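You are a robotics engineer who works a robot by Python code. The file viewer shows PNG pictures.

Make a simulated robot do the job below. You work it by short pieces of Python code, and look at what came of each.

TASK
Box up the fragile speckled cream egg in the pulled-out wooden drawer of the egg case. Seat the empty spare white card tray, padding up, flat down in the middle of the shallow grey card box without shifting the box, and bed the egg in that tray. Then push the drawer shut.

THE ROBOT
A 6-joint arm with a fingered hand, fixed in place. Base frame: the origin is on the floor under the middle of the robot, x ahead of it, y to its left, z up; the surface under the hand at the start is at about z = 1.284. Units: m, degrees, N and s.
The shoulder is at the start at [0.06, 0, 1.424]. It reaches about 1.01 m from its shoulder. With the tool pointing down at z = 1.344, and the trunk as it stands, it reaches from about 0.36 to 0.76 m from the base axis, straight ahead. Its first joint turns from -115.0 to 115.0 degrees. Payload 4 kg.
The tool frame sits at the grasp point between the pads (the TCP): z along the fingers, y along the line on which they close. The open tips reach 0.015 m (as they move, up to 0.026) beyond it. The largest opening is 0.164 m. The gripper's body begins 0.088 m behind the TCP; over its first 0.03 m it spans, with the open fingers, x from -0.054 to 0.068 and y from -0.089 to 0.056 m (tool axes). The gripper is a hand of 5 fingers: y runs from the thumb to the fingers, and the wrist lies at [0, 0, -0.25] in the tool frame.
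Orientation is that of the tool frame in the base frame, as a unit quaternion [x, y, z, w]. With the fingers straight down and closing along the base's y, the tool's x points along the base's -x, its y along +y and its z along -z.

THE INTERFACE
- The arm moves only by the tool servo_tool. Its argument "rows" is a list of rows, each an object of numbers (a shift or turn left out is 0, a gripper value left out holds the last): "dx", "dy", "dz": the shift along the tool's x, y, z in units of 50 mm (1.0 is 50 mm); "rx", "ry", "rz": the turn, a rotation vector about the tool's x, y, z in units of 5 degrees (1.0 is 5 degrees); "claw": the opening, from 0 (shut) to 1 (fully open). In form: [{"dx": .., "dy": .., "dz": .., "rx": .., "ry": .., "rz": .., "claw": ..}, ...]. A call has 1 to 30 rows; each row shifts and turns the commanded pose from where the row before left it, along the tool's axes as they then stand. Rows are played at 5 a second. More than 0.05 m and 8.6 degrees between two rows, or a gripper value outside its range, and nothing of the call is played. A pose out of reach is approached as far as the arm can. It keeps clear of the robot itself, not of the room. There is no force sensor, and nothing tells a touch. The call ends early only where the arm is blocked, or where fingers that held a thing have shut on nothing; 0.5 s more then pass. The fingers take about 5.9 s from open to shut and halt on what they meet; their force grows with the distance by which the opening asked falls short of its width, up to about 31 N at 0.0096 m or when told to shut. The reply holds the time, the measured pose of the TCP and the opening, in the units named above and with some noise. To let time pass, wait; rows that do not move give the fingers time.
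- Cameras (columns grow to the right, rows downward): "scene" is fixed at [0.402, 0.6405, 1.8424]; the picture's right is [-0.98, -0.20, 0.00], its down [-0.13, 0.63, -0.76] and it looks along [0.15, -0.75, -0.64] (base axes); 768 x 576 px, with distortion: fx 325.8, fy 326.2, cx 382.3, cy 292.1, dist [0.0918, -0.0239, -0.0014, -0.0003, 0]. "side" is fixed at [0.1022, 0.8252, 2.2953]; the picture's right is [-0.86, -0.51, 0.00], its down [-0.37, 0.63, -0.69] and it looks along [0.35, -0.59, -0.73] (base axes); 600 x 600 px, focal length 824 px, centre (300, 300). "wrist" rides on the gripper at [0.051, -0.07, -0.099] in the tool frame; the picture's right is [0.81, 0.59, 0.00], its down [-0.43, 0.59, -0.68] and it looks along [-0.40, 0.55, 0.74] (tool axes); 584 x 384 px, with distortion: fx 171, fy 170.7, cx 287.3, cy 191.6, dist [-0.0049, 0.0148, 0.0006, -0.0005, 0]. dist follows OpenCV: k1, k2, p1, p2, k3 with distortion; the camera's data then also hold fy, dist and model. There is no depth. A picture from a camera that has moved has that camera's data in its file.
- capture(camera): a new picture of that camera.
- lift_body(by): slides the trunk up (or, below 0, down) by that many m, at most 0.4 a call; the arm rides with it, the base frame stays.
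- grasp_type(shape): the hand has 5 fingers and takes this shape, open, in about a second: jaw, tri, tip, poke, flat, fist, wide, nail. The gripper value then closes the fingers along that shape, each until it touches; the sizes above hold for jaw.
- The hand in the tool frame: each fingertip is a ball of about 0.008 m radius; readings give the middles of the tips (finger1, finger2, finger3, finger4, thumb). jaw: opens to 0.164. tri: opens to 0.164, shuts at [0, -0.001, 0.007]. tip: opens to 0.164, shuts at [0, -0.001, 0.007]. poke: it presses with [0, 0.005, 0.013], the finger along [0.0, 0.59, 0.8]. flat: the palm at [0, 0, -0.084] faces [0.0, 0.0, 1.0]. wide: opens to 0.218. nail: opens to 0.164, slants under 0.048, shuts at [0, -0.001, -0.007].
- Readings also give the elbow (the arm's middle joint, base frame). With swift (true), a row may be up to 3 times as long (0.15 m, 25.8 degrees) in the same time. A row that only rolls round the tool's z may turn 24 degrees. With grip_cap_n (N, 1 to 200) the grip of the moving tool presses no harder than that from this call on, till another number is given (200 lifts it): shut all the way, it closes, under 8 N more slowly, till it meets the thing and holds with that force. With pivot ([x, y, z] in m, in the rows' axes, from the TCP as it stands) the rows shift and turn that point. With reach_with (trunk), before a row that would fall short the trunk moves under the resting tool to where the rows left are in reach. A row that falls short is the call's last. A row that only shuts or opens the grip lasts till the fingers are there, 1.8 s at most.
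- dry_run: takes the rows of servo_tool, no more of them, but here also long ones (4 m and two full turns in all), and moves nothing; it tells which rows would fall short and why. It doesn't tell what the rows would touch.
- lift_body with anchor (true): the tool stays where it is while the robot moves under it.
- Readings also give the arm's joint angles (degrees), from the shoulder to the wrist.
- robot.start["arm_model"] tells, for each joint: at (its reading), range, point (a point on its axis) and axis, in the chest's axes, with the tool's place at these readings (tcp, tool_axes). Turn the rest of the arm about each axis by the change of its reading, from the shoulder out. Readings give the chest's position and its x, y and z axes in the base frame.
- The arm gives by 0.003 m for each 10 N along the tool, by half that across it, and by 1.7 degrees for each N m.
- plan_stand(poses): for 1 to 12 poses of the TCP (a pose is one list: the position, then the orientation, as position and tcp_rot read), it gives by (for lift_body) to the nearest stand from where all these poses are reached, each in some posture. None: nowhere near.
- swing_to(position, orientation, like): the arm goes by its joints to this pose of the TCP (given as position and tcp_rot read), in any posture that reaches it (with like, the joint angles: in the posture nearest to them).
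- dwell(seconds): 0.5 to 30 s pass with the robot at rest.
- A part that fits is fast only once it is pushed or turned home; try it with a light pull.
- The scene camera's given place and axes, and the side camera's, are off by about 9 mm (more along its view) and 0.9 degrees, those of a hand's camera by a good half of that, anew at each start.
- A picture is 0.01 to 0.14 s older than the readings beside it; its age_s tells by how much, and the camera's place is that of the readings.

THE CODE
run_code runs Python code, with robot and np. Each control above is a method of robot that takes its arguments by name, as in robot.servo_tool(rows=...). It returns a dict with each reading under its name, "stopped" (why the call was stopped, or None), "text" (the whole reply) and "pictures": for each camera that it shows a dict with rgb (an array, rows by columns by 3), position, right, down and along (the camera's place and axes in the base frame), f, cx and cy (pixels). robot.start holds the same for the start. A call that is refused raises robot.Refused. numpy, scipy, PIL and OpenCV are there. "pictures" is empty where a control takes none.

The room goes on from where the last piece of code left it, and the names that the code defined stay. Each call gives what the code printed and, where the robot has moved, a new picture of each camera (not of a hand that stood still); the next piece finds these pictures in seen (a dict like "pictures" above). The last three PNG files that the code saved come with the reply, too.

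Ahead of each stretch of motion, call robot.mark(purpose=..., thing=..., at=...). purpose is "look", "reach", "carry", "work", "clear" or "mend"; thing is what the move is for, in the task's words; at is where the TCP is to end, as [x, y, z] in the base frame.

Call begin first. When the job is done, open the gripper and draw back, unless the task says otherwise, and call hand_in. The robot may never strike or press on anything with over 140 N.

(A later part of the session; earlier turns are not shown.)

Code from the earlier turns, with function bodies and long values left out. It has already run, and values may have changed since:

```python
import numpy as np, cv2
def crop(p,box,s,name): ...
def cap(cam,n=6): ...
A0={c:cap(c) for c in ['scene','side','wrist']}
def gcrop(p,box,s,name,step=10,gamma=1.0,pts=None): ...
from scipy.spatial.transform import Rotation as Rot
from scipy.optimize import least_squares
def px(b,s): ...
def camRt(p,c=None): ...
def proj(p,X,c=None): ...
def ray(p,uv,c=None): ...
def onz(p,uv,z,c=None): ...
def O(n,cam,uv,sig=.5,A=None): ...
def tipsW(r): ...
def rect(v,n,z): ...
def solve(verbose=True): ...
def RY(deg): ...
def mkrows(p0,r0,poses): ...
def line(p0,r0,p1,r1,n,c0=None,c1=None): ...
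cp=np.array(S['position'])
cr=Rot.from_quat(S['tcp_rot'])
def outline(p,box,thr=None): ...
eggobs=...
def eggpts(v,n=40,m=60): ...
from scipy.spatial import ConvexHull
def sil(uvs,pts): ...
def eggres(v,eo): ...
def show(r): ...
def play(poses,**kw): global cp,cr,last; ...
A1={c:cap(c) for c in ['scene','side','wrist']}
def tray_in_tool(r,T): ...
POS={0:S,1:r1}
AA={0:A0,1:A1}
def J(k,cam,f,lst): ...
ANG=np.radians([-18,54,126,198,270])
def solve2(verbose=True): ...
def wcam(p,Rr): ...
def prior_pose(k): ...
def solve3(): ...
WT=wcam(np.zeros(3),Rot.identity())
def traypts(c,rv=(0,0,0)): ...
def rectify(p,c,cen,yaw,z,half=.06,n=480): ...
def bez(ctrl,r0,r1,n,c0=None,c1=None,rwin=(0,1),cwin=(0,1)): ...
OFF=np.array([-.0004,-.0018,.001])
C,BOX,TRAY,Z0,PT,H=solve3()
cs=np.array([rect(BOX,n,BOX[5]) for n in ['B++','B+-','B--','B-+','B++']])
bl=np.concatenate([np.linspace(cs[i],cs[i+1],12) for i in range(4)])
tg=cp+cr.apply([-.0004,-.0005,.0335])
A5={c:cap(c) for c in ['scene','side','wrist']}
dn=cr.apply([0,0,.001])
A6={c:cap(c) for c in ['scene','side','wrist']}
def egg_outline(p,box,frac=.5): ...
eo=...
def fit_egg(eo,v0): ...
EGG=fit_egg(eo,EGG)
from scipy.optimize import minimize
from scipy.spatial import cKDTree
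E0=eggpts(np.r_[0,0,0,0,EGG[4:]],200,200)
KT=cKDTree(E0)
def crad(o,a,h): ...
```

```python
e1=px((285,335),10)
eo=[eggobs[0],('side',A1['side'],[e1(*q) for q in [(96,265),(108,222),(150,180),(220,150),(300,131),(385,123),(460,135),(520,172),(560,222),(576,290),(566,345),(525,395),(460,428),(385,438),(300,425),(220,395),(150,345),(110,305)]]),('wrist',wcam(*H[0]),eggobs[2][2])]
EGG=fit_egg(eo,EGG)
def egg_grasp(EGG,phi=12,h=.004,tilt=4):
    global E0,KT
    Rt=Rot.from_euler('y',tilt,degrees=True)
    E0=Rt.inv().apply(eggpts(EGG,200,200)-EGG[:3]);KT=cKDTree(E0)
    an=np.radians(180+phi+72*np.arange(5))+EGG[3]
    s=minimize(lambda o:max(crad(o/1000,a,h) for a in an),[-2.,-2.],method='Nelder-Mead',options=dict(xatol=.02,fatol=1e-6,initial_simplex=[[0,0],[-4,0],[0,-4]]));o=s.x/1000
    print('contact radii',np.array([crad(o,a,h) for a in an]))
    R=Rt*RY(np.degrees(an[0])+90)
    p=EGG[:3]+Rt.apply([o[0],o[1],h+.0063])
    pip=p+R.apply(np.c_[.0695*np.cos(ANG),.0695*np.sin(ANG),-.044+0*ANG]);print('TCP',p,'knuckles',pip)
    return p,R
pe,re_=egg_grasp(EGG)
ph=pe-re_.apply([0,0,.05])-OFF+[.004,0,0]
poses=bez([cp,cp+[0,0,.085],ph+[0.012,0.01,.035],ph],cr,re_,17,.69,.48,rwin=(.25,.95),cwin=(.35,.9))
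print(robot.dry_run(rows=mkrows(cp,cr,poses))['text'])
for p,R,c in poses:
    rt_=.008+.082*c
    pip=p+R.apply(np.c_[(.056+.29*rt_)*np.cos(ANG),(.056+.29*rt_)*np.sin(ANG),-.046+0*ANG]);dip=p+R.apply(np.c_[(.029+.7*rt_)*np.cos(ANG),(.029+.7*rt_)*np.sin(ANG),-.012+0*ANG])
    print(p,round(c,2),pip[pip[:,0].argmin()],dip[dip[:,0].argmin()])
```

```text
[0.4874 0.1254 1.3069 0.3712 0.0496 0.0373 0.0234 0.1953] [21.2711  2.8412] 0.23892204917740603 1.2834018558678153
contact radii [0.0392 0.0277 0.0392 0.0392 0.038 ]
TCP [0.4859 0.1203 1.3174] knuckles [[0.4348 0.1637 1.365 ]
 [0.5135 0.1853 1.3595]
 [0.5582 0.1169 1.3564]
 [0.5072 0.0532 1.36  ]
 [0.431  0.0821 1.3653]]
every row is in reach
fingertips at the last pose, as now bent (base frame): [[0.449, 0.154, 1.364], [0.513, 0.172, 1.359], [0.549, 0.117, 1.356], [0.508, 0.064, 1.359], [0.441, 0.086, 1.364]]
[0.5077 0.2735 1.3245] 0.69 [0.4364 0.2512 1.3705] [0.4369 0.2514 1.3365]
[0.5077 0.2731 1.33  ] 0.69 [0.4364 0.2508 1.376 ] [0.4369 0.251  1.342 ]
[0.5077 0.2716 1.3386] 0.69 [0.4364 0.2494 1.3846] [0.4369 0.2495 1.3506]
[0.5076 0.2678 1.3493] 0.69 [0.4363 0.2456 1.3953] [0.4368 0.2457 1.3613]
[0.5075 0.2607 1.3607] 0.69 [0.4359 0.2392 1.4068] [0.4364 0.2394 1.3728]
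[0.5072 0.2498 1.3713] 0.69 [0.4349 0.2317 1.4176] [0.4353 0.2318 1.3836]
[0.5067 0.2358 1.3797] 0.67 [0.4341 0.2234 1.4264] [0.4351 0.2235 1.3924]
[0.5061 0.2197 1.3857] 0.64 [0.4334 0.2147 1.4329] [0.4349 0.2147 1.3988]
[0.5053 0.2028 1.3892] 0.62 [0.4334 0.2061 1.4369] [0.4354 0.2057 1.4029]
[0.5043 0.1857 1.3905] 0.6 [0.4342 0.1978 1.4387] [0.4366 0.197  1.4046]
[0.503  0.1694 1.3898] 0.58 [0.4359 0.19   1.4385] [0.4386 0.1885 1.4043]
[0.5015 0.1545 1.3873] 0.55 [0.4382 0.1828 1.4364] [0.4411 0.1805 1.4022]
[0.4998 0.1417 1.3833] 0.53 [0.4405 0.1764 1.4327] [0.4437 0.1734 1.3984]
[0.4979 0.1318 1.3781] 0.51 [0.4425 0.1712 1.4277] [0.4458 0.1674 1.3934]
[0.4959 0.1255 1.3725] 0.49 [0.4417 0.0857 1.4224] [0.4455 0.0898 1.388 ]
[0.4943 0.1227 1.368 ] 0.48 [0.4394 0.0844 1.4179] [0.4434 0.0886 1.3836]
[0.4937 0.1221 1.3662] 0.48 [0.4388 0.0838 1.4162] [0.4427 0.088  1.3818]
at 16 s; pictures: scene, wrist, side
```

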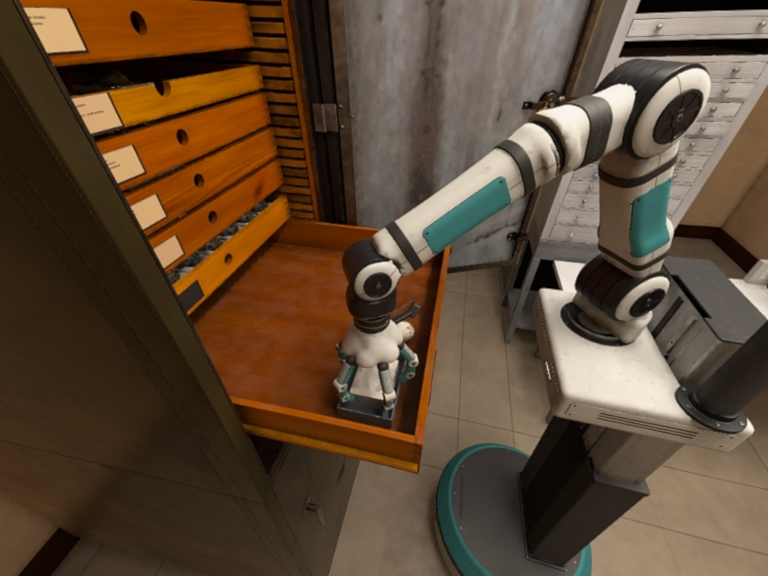

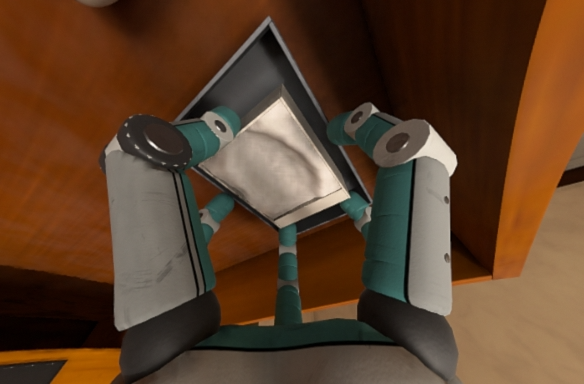

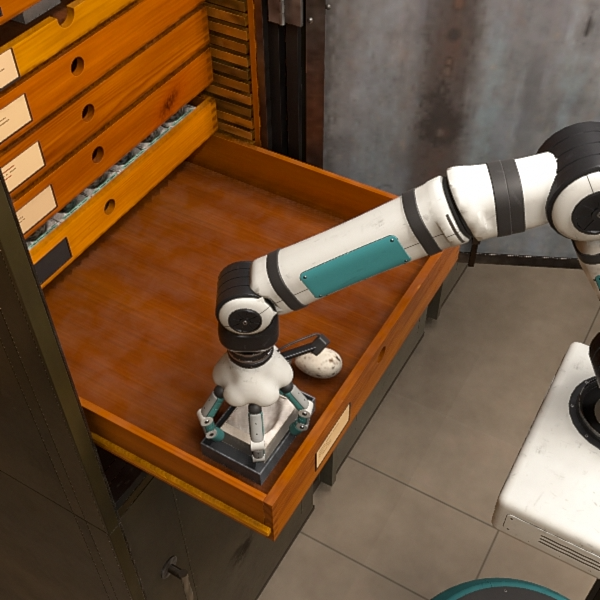

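```python
robot.mark(purpose='clear',thing='empty spare white card tray',at=[float(v) for v in cp])
r7=play([(cp,cr,.695)])
A7={c:cap(c,4) for c in ['side','wrist']}
gcrop(A7['wrist'],(150,0,420,260),4,'a.png',10,.7,pts=np.r_[proj(WT,traypts([-.0004,-.0073,.003]),C['wrist']),proj(wcam(H[4][0]+cr.apply([-.0004,-.0005,.0355]),H[4][1]),bl,C['wrist'])])
gcrop(A7['side'],(180,320,340,500),6,'c.png',10,.8,pts=proj(A5['side'],cs,C['side']))
```

```text
stopped None
time 17.0
position [0.5065, 0.2717, 1.3235]
tcp_rot [0.004, 1.0, 0.0, -0.002]
opening 0.1138
fingertips [[0.0619, -0.0196, 0.0058], [0.0381, 0.0518, 0.0055], [-0.0379, 0.0527, 0.0066], [-0.062, -0.0195, 0.0059], [0.0, -0.0646, 0.0061]]
joint angles [-31.1, 19.0, 0.0, 101.4, 0.1, 59.6, -58.4]
trunk travel left (down, up) [-0.952, 0.038]
tip radii [0.0649 0.0643 0.0649 0.065  0.0646]
pos err [-0.0012 -0.0018  0.001 ] rot err [0.0013 0.2292 0.2114]
at 17 s; pictures: scene, wrist, side, a.png, c.png
```

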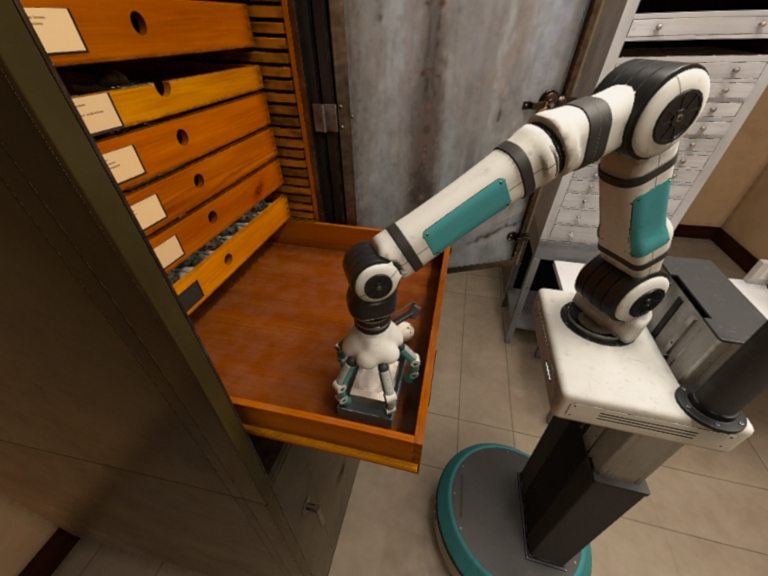

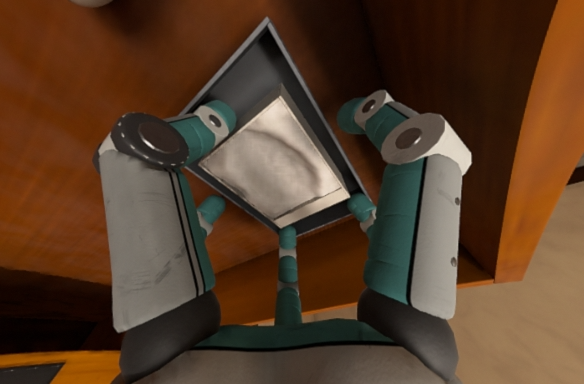

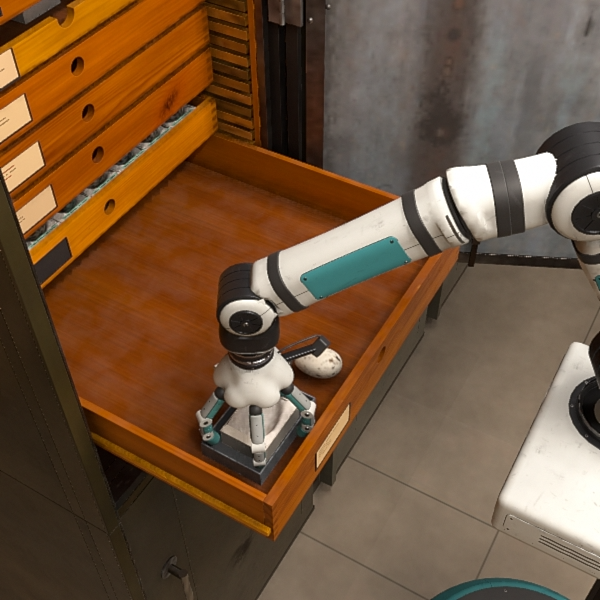

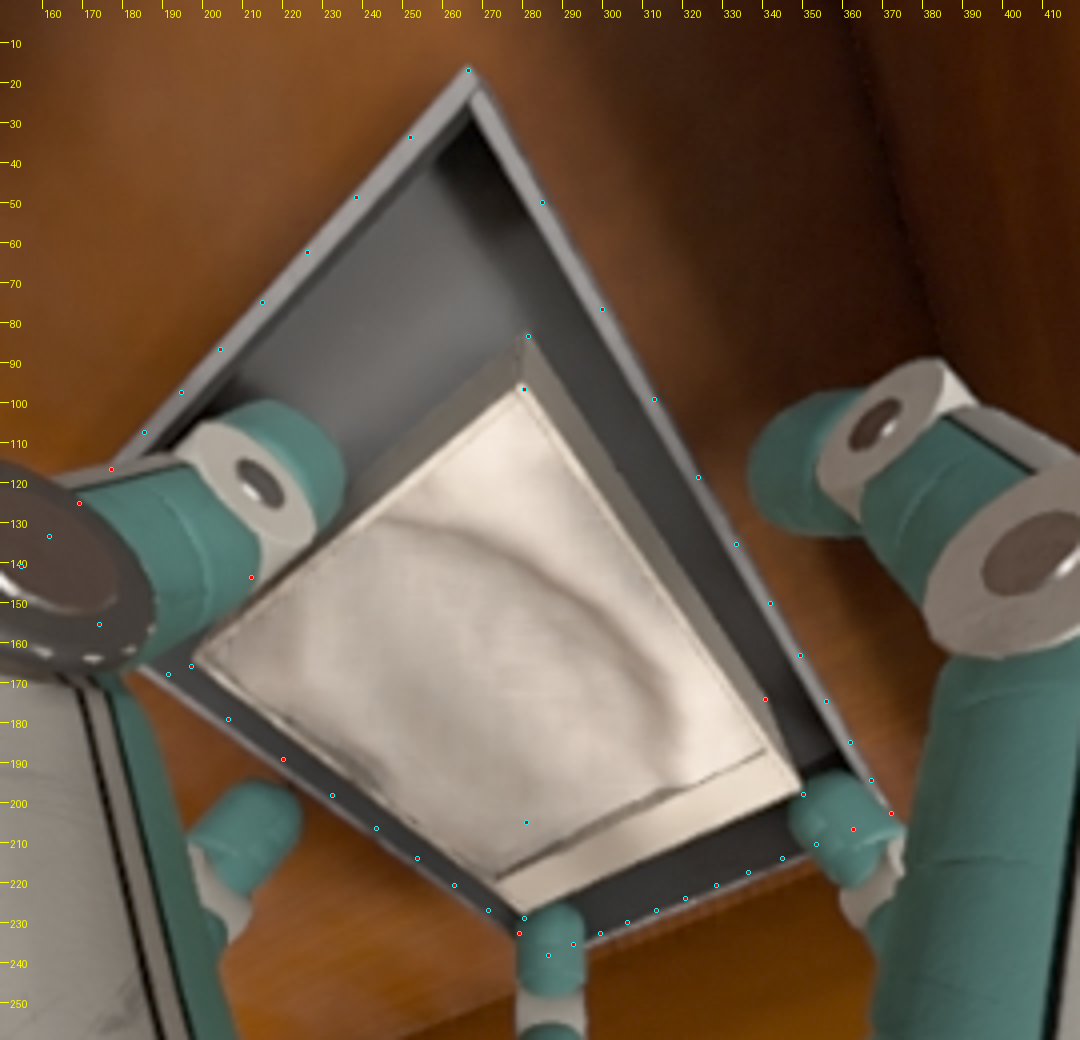

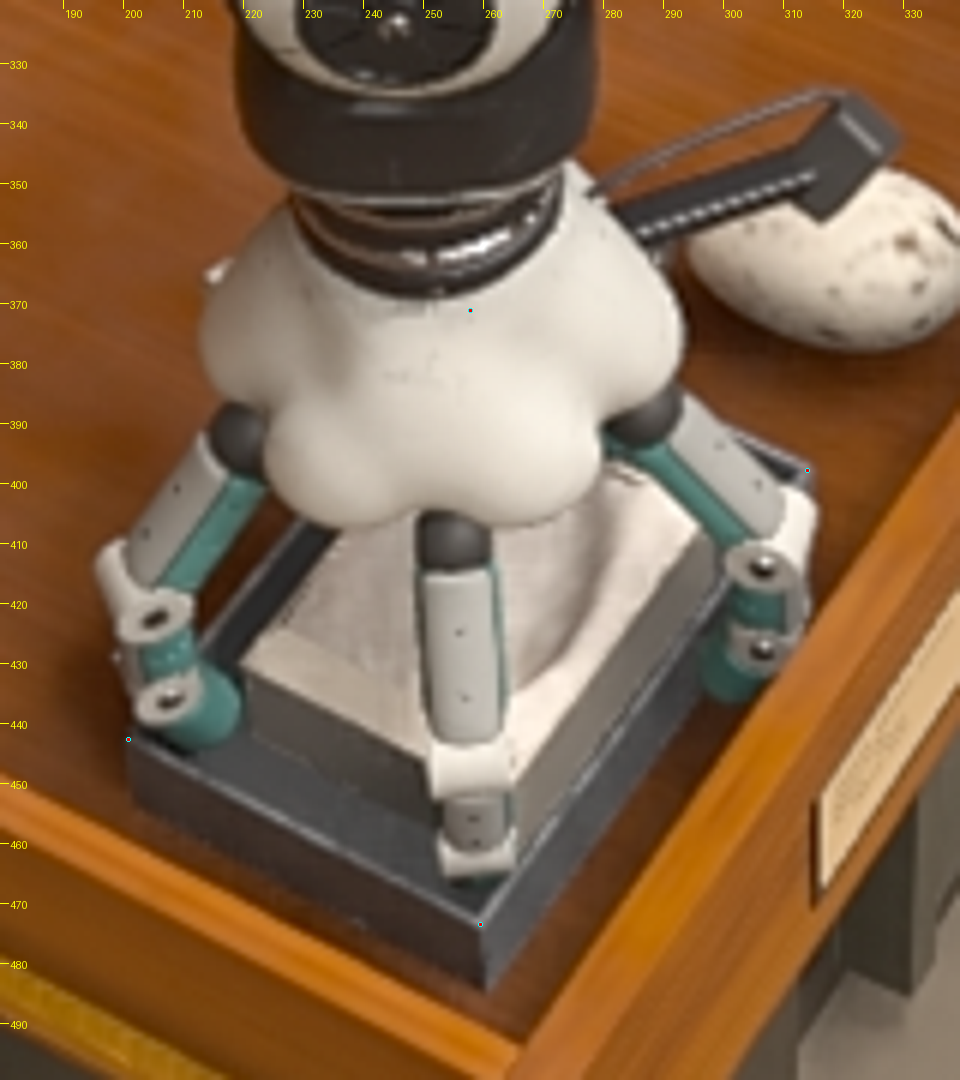

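```python
poses=bez([cp,cp+[0,0,.085],ph+[0.012,0.01,.035],ph],cr,re_,17,.695,.50,rwin=(.25,.95),cwin=(.35,.9))
robot.mark(purpose='reach',thing='fragile speckled cream egg',at=[float(v) for v in pe])
r8=play(poses,grip_cap_n=2.5)
A8={c:cap(c) for c in ['scene','side','wrist']}
gcrop(A8['wrist'],(170,40,420,280),5,'a.png',10,.7)
gcrop(A8['scene'],(320,270,450,440),7,'b.png',10,.8)
gcrop(A8['side'],(190,280,390,500),5,'c.png',10,.8)
```

```text
stopped None
time 20.9
position [0.4937, 0.1192, 1.3674]
tcp_rot [0.475, 0.879, -0.016, -0.031]
opening 0.0818
fingertips [[0.0467, -0.015, 0.0063], [0.0275, 0.0403, 0.0055], [-0.0286, 0.0397, 0.0078], [-0.0459, -0.0155, 0.0062], [0.0001, -0.0494, 0.0065]]
joint angles [-14.7, 7.9, 0.0, 109.4, 1.2, 66.5, -19.1]
trunk travel left (down, up) [-0.952, 0.038]
tip radii [0.049  0.0488 0.0489 0.0484 0.0494]
pos err [-0.     -0.0029  0.0012] rot err [ 0.0728 -0.0013 -0.046 ]
at 21 s; pictures: scene, wrist, side, a.png, b.png, c.png
```

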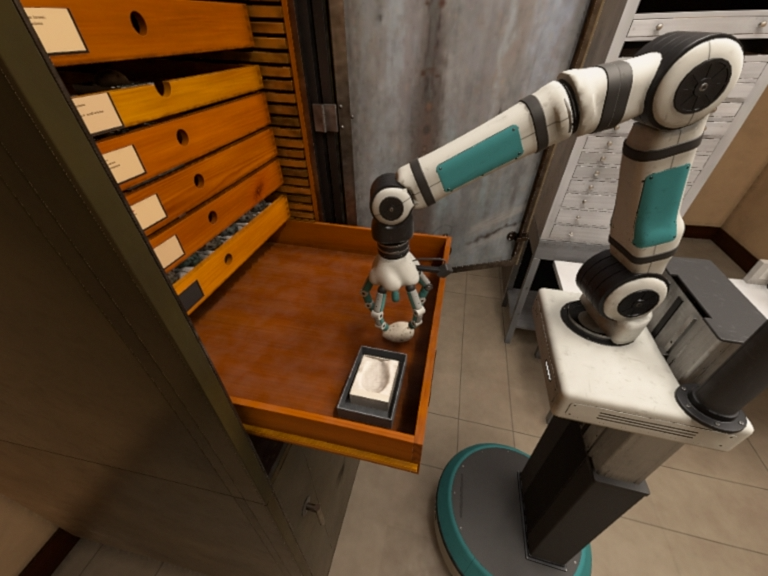

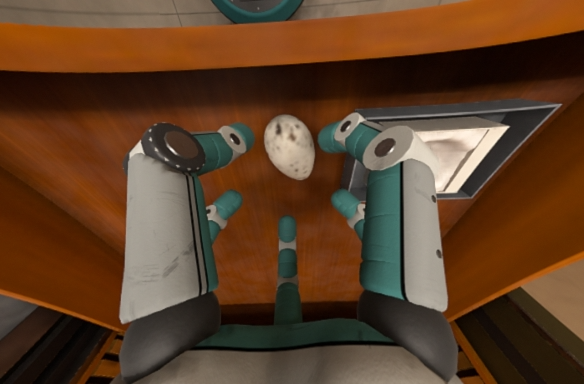

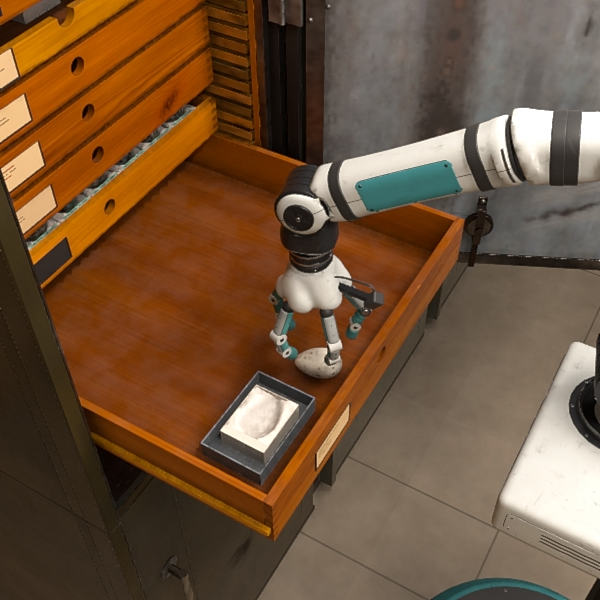

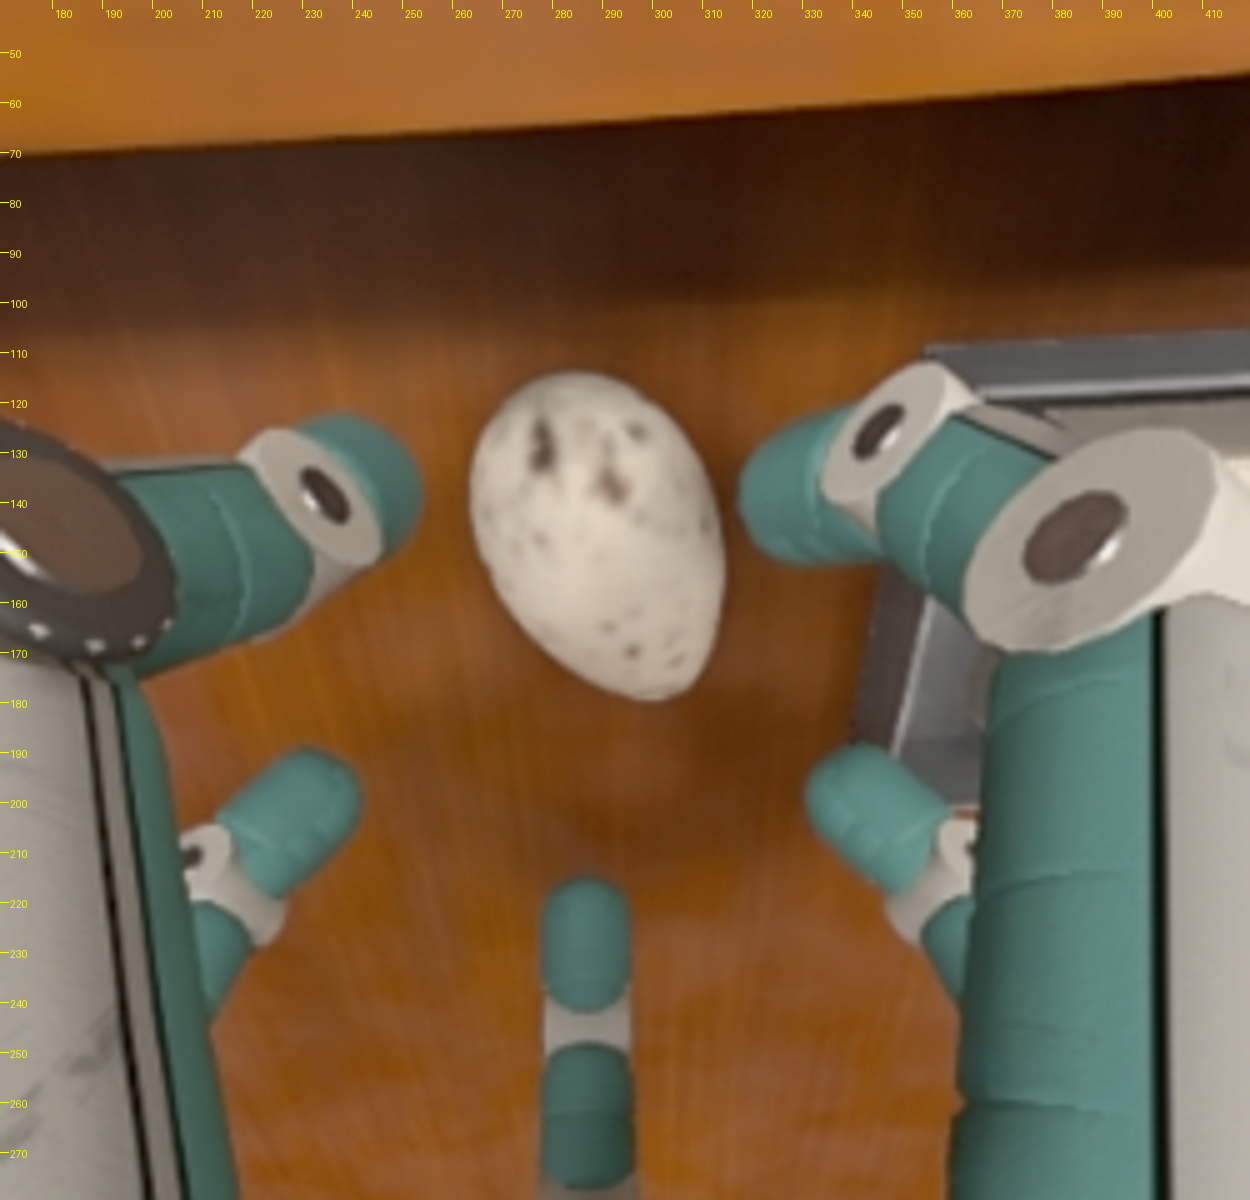

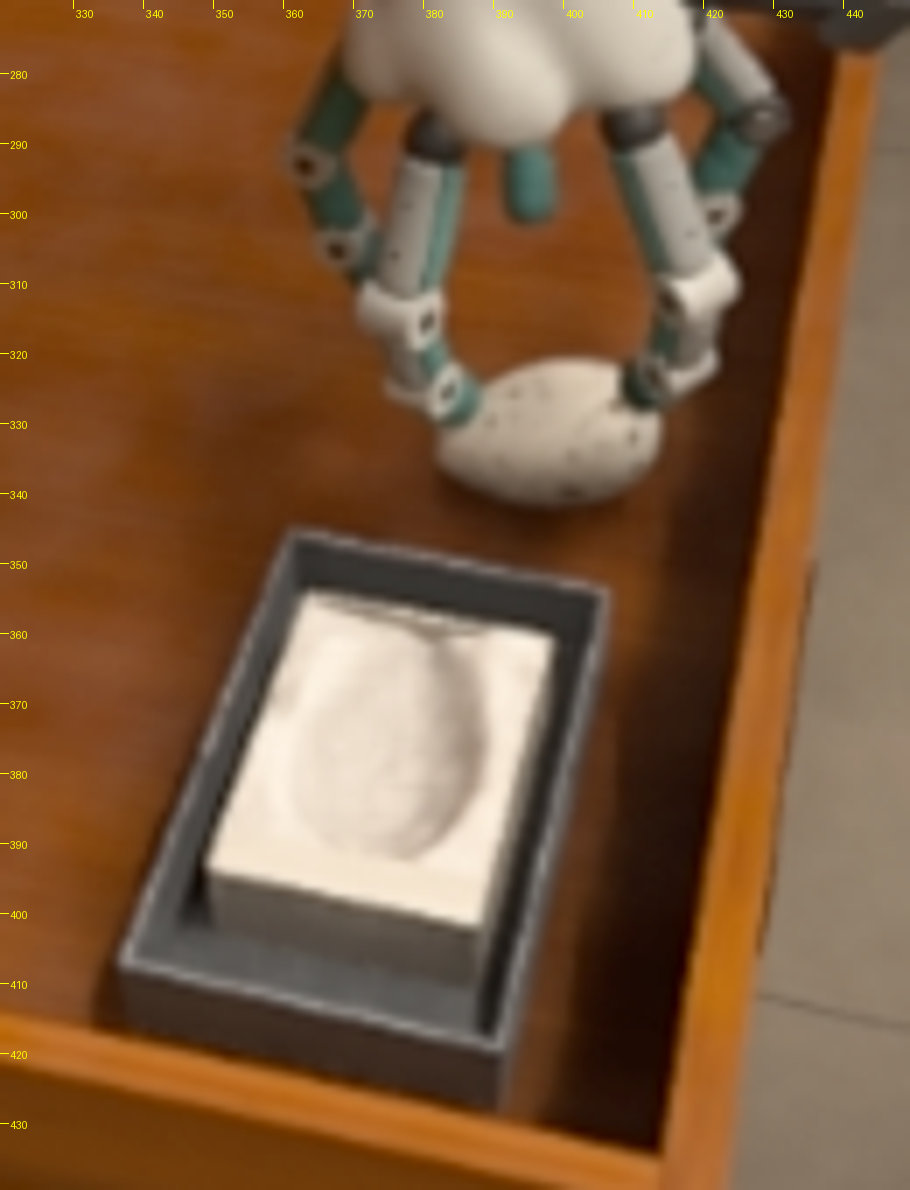

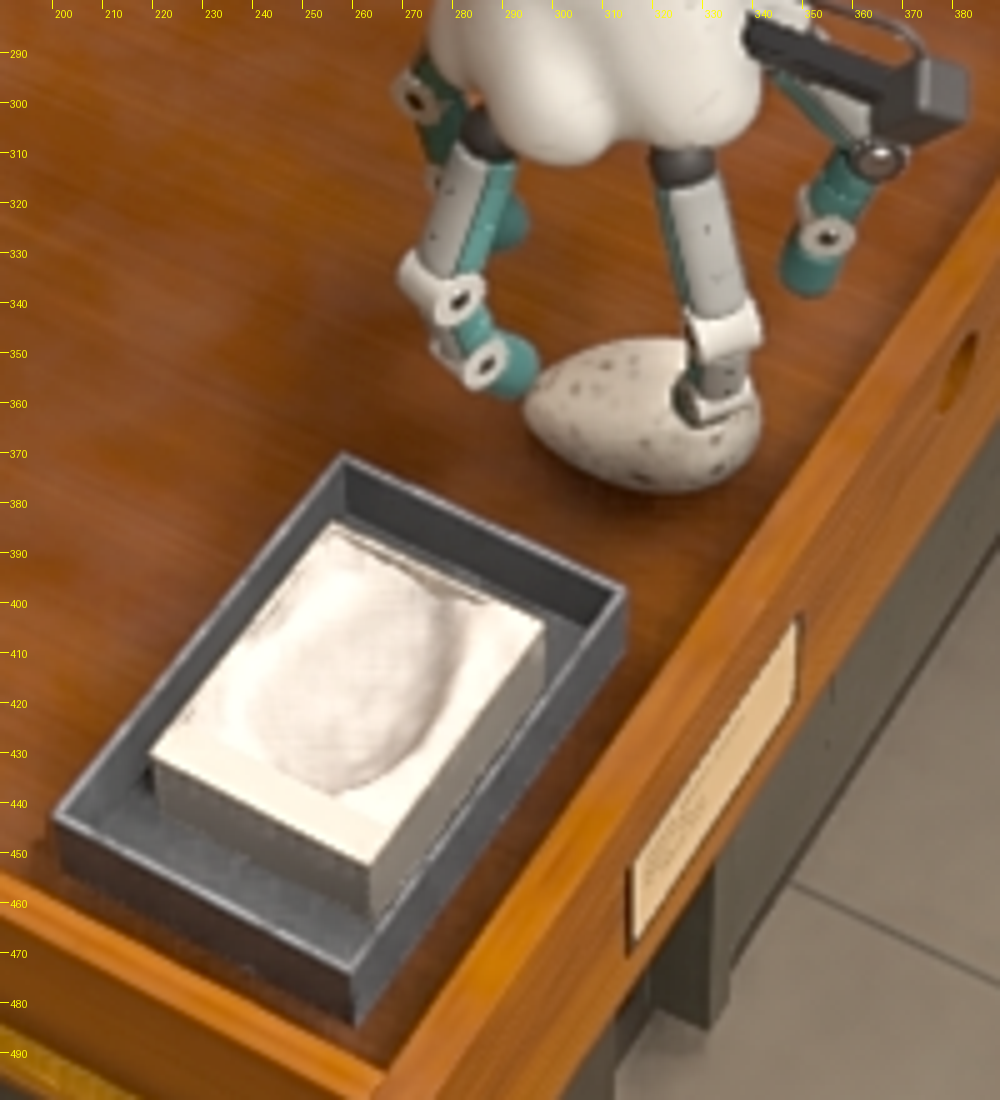

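```python
POS[8]=r8;AA[8]=A8
w8=px((170,40),5);s8=px((320,270),7);d8=px((190,280),5)
O('spot','wrist',w8(610,487),.7,A8);O('spot2','wrist',w8(637,432),.7,A8);O('b--','wrist',w8(925,347),1,A8)
J(8,'scene',s8,[(2,0,(306,165)),(2,1,(338,249)),(1,0,(428,320)),(1,1,(447,392))])
J(8,'side',d8,[(1,0,(460,299)),(1,1,(486,366)),(2,0,(415,100))])
J(8,'wrist',w8,[(0,0,(1076,537)),(0,1,(879,433))])
C,BOX,TRAY,Z0,PT,H=solve3()
print(H[8][0],cp)
eo=eo[:2]+[('wrist',wcam(*H[0]),eggobs[2][2]),('wrist',wcam(*H[8]),[w8(*q) for q in [(575,371),(525,387),(485,430),(469,490),(478,555),(510,620),(560,670),(610,694),(652,701),(692,685),(717,635),(725,570),(716,500),(688,435),(640,388)]])]
EGG=fit_egg(eo,EGG)
pe,re_=egg_grasp(EGG)
def tri2(lst):
    A=np.zeros((3,3));b=np.zeros(3)
    for c,p,uv in lst:
        t,d=ray(p,uv,C[c]);M=np.eye(3)-np.outer(d,d);A+=M;b+=M@t
    return np.linalg.solve(A,b)
q=tri2([('side',A0['side'],(369,256)),('scene',A0['scene'],(456,222))]);print('camera housing in tool',H[0][1].inv().apply(q-H[0][0]))
for uv in [(10,155),(600,123),(1240,73)]: print('wall inner',onz(wcam(*H[8]),w8(*uv),1.3714,C['wrist']))
def fitrect(lst,v0,fix):
    def f(x):
        v=np.r_[x[:3],v0[3:5],x[3]];return np.concatenate([proj(A8[c],rect(v,n,x[3]),C[c])[0]-uv for n,c,uv in lst])
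    s=least_squares(f,np.r_[v0[:3],v0[5]]);print(s.x,np.degrees(s.x[2]),np.std(s.fun));return np.r_[s.x[:3],v0[3:5],s.x[3]]
T2=fitrect([('T+-','scene',s8(305,590)),('T--','scene',s8(555,633)),('T-+','scene',s8(479,928)),('T++','scene',s8(204,867)),('T+-','side',d8(332,520)),('T--','side',d8(545,624)),('T-+','side',d8(369,868)),('T++','side',d8(149,753))],np.r_[BOX[:3],TRAY[3:]],0)
B2=fitrect([('B+-','scene',s8(292,533)),('B--','scene',s8(606,592)),('B-+','scene',s8(500,1046)),('B++','scene',s8(123,960)),('B+-','side',d8(343,456)),('B--','side',d8(623,591)),('B-+','side',d8(352,971)),('B++','side',d8(56,817))],BOX,0)
```

```text
{'scene': array([-0.0017, -0.0017, -0.0028,  0.0195, -0.0205, -0.0153]), 'side': array([-0.0031, -0.0023, -0.0012, -0.0022, -0.0023,  0.008 ]), 'wrist': array([ 0.0001, -0.0035, -0.0011, -0.004 ,  0.003 ,  0.0102])} [0.0004 0.0007 0.0009 0.0027 0.0025 0.0029]
box [ 0.5075  0.2649 -0.0115  0.0984  0.1485  1.3123] -0.6617282605102008 [0.0006 0.0006 0.0031 0.0006 0.0007 0.0012]
tray [0.7075 0.2023 0.5828 0.0734 0.0947 1.3166] 33.39130638658616 [0.0007 0.0007 0.0036 0.0004 0.0005 0.0011]
floor 1.2835542875856394 hands [[ 0.0001 -0.0001  0.      0.0006  0.0003  0.0004  0.0749 -0.0473  0.0867 -0.0153]
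 [-0.0001  0.0002 -0.0008  0.0002 -0.0002 -0.      0.0768 -0.0487  0.0792 -0.0145]
 [ 0.0002 -0.0003  0.0002  0.0001 -0.0001 -0.0002  0.0749 -0.0481  0.0756 -0.0139]
 [-0.0001  0.0003  0.0003  0.0001  0.0001 -0.0005  0.0736 -0.0459  0.0684 -0.0122]
 [-0.0009  0.0002 -0.0008  0.     -0.0001  0.0002  0.0696 -0.0443  0.0632 -0.0123]] [ 0.0086  0.0081  0.0016 -0.0003]
Dbot+ [0.4007 0.3999 1.2776]
Din+ [0.4149 0.3887 1.3715]
Dtop+ [0.4008 0.4    1.3715]
Dtop- [ 0.3981 -0.2151  1.3738]
h1 [0.9022 0.0881 1.6766]
h2 [0.9014 0.0891 1.6001]
h3 [0.9016 0.0888 1.5235]
h4 [0.9017 0.0891 1.4185]
hollow [0.715  0.195  1.2933]
rms 0.5619286310979359
T-+ wrist  [0.1669 2.2999]
B-- wrist  [ 0.0849 -1.5055]
4 side (0, 0) [ 1.9954 -0.4237]
4 side (2, 0) [-1.7022  0.7362]
4 wrist (0, 0) [ 3.1289 -2.8909]
8 side (1, 1) [-0.1408 -1.5653]
8 wrist (0, 1) [ 2.0444 -0.2757]
[0.4928 0.12   1.3665] [0.4937 0.1221 1.3662]
[0.4875 0.1254 1.307  0.3457 0.0831 0.0372 0.0235 0.1904] [19.8094  4.7631] 0.28908072308765 1.2835437599996635
contact radii [0.0392 0.0279 0.0392 0.0392 0.0381]
TCP [0.4859 0.1204 1.3175] knuckles [[0.436  0.1652 1.3651]
 [0.5151 0.1847 1.3595]
 [0.5581 0.1153 1.3565]
 [0.5055 0.0529 1.3602]
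 [0.43   0.0838 1.3655]]
camera housing in tool [ 0.057  -0.0878 -0.1129]
wall inner [0.4132 0.0706 1.3714]
wall inner [0.4134 0.1257 1.3714]
wall inner [0.4135 0.183  1.3714]
[ 0.5056  0.2658 -0.0111  1.3218] -0.6359858632690748 0.37742449407202056
[ 0.5071  0.2653 -0.0114  1.3136] -0.6532402845447395 0.1980521673447571
at 21 s; pictures: none, as the robot has not moved
```

```python
tg=pe-np.array([-.0009,-.0021,.0008])+[.0005,0,0]
r9=play(line(cp,cr,tg,re_,8,.50,.46))
A9={c:cap(c) for c in ['scene','side','wrist']}
def hullpts(uv): return uv[ConvexHull(uv).vertices][::2]
gcrop(A9['wrist'],(170,60,420,280),5,'a.png',10,.7,pts=hullpts(proj(wcam(pe+[.0005,0,0],re_),eggpts(EGG),C['wrist'])))
gcrop(A9['scene'],(350,280,450,370),10,'b.png',10,.8)
gcrop(A9['side'],(260,300,390,420),8,'c.png',10,.8)
```

```text
stopped None
time 23.0
position [0.4875, 0.1213, 1.3174]
tcp_rot [0.486, 0.873, -0.017, -0.03]
opening 0.0753
fingertips [[0.0432, -0.0142, 0.0073], [0.0269, 0.0354, 0.0057], [-0.0264, 0.0361, 0.0073], [-0.0431, -0.0142, 0.0059], [0.0002, -0.046, 0.006]]
joint angles [-15.0, 10.5, 0.0, 113.9, 1.2, 59.2, -17.5]
trunk travel left (down, up) [-0.952, 0.038]
tip radii [0.0455 0.0445 0.0447 0.0454 0.046 ]
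pos err [ 0.0002 -0.0012  0.0007] rot err [-0.0312 -0.047  -0.0178]
at 23 s; pictures: scene, wrist, side, a.png, b.png, c.png
```

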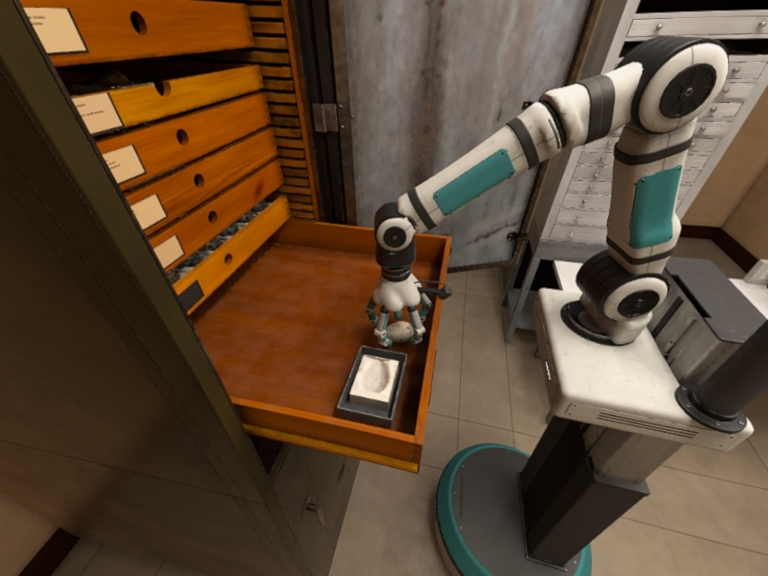

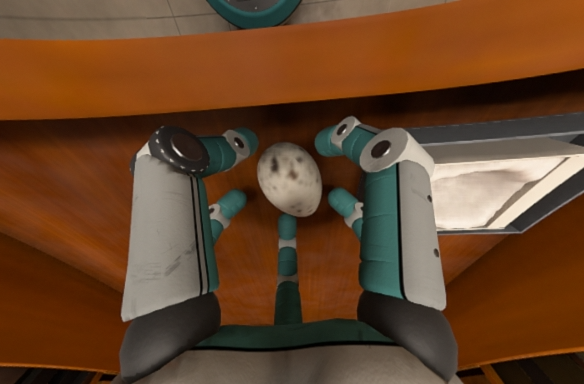

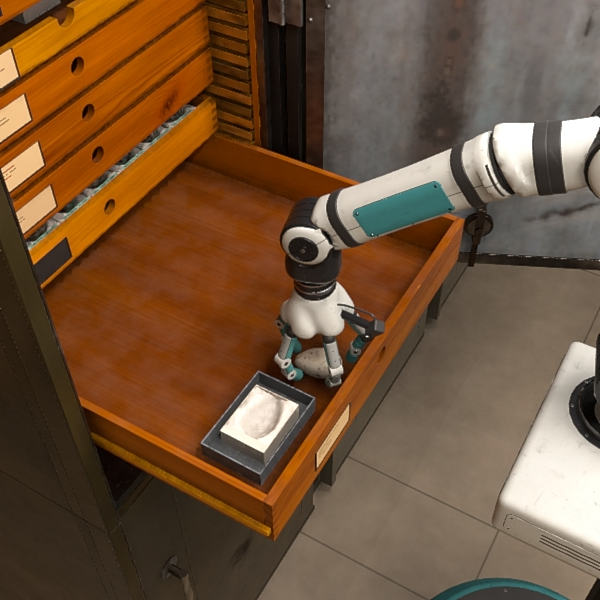

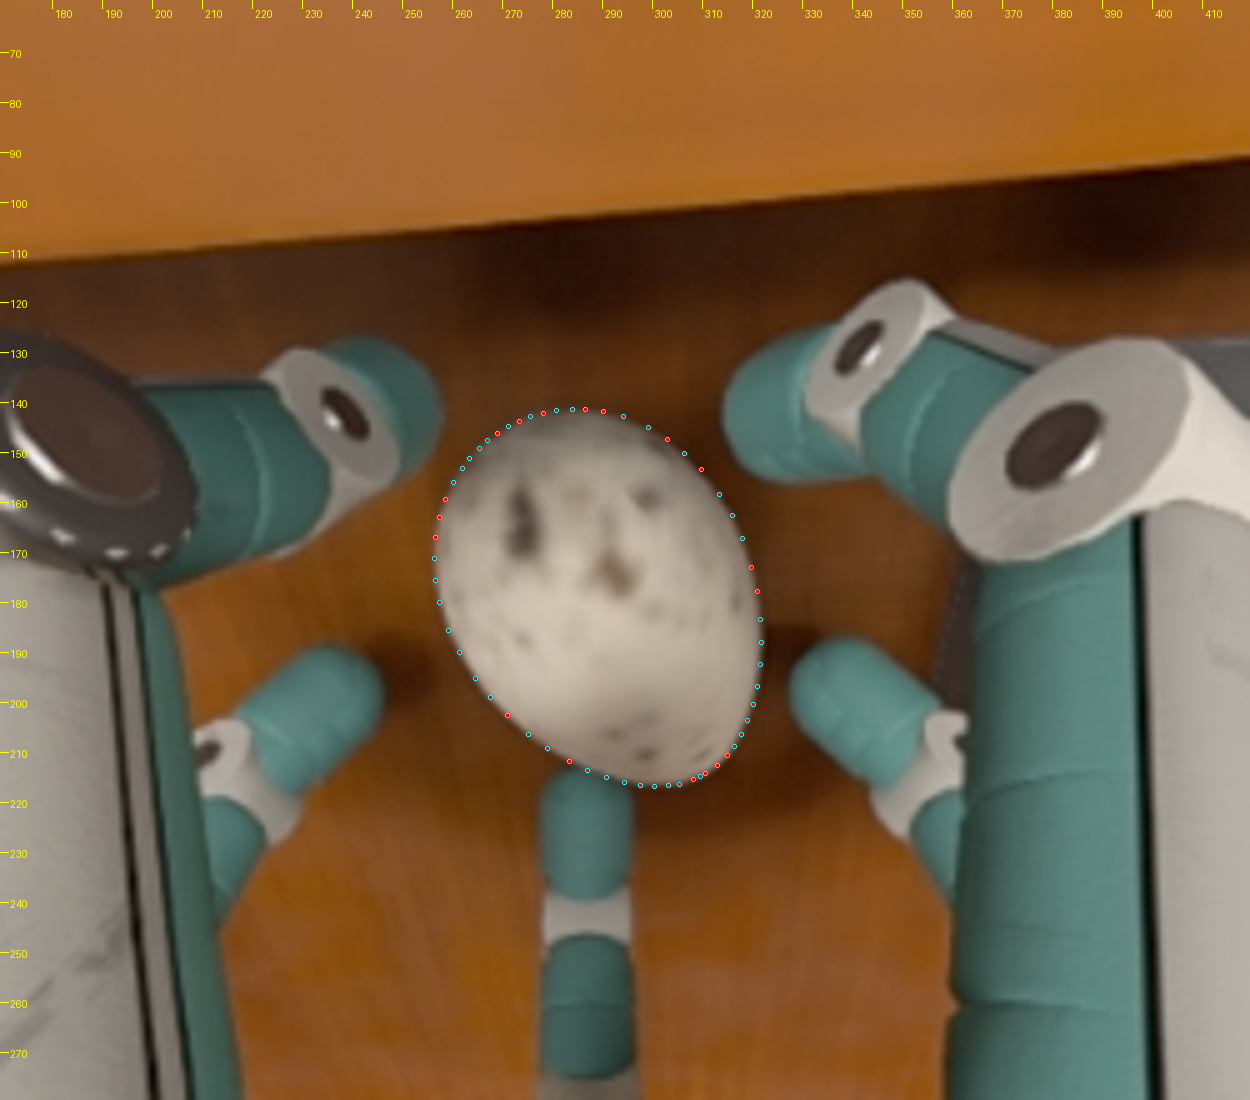

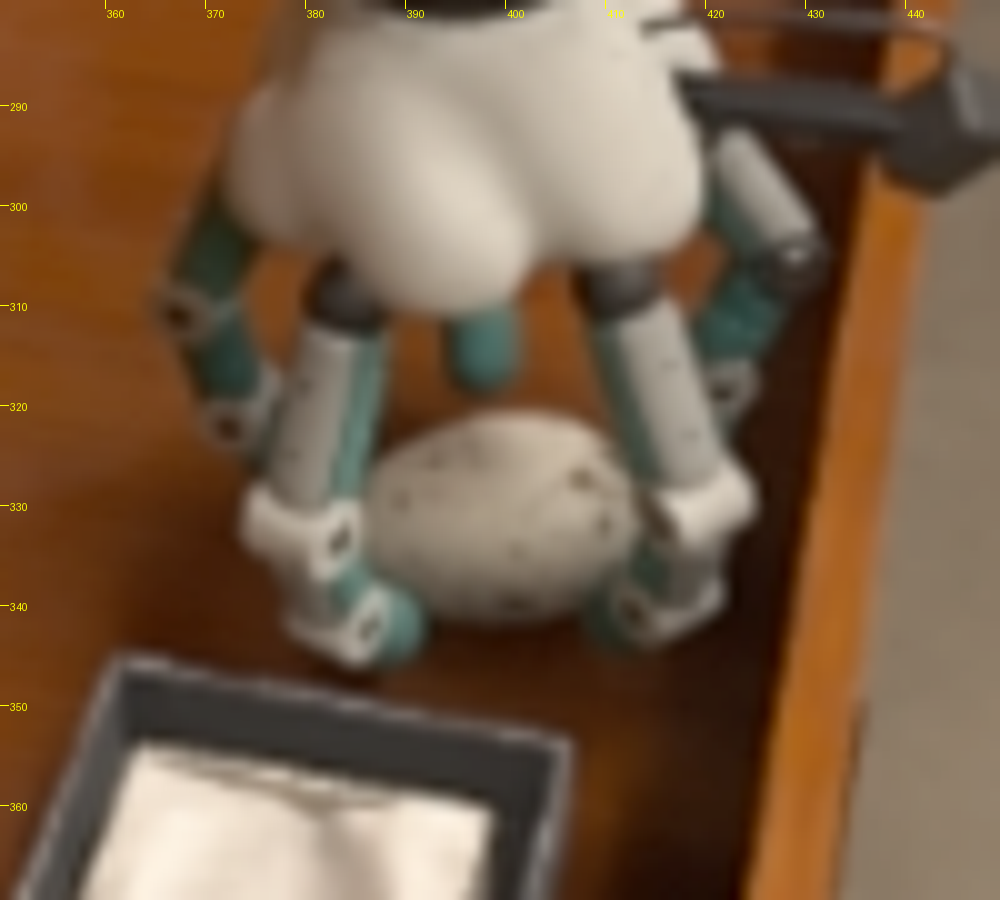

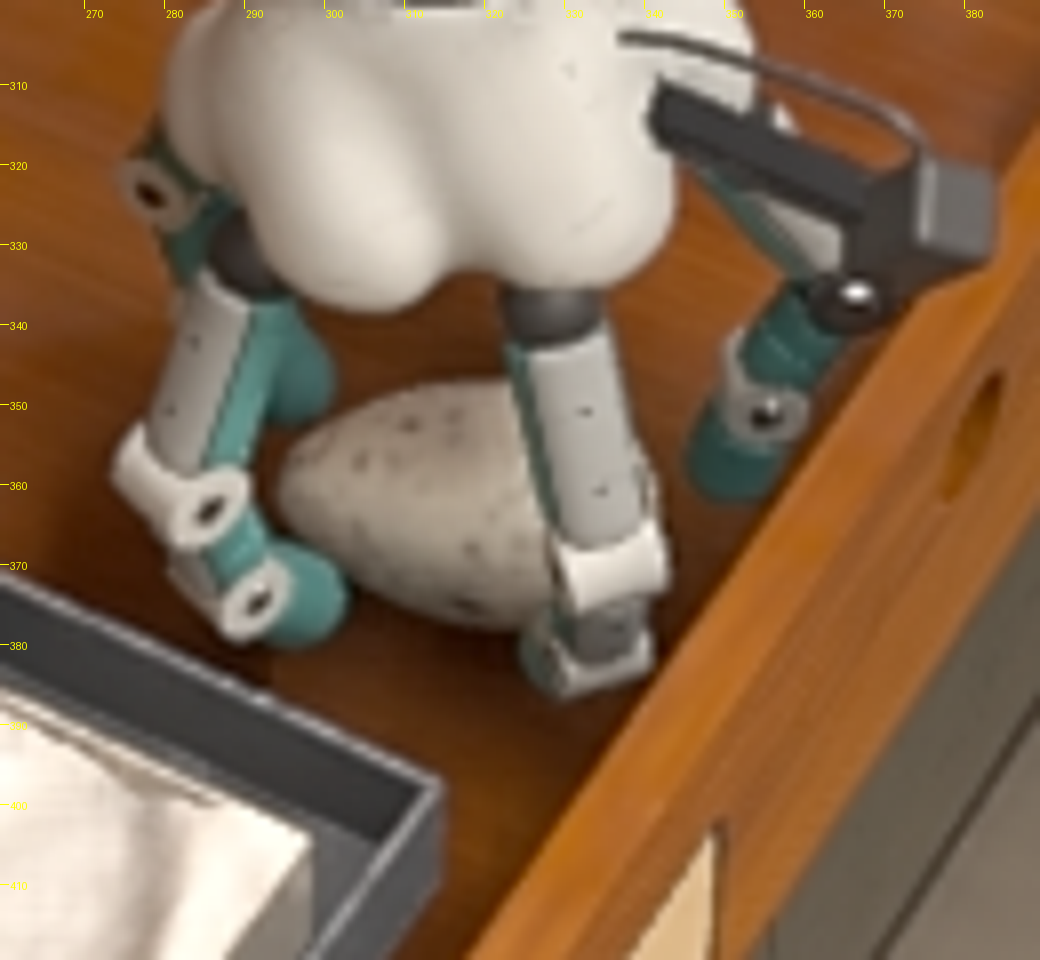

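```python
r10=play([(cp,cr,.32),(cp,cr,.32)],grip_cap_n=2.5)
A10={c:cap(c,4) for c in ['side','wrist']}
gcrop(A10['wrist'],(170,60,420,280),5,'a.png',10,.7,pts=hullpts(proj(wcam(pe+[.0005,0,0],re_),eggpts(EGG),C['wrist'])))
gcrop(A10['side'],(260,300,390,420),8,'c.png',10,.8)
```

```text
stopped None
time 24.1
position [0.4875, 0.1211, 1.3177]
tcp_rot [0.486, 0.873, -0.017, -0.03]
opening 0.0583
fingertips [[0.0336, -0.0116, 0.006], [0.0216, 0.0284, 0.0066], [-0.0216, 0.03, 0.0063], [-0.032, -0.0098, 0.0052], [-0.0005, -0.0373, 0.0059]]
joint angles [-15.0, 10.5, 0.0, 113.9, 1.3, 59.2, -17.5]
trunk travel left (down, up) [-0.952, 0.038]
tip radii [0.0355 0.0357 0.037  0.0335 0.0373]
pos err [ 0.0002 -0.0014  0.001 ] rot err [-0.0312 -0.047  -0.0178]
at 24 s; pictures: scene, wrist, side, a.png, c.png
```

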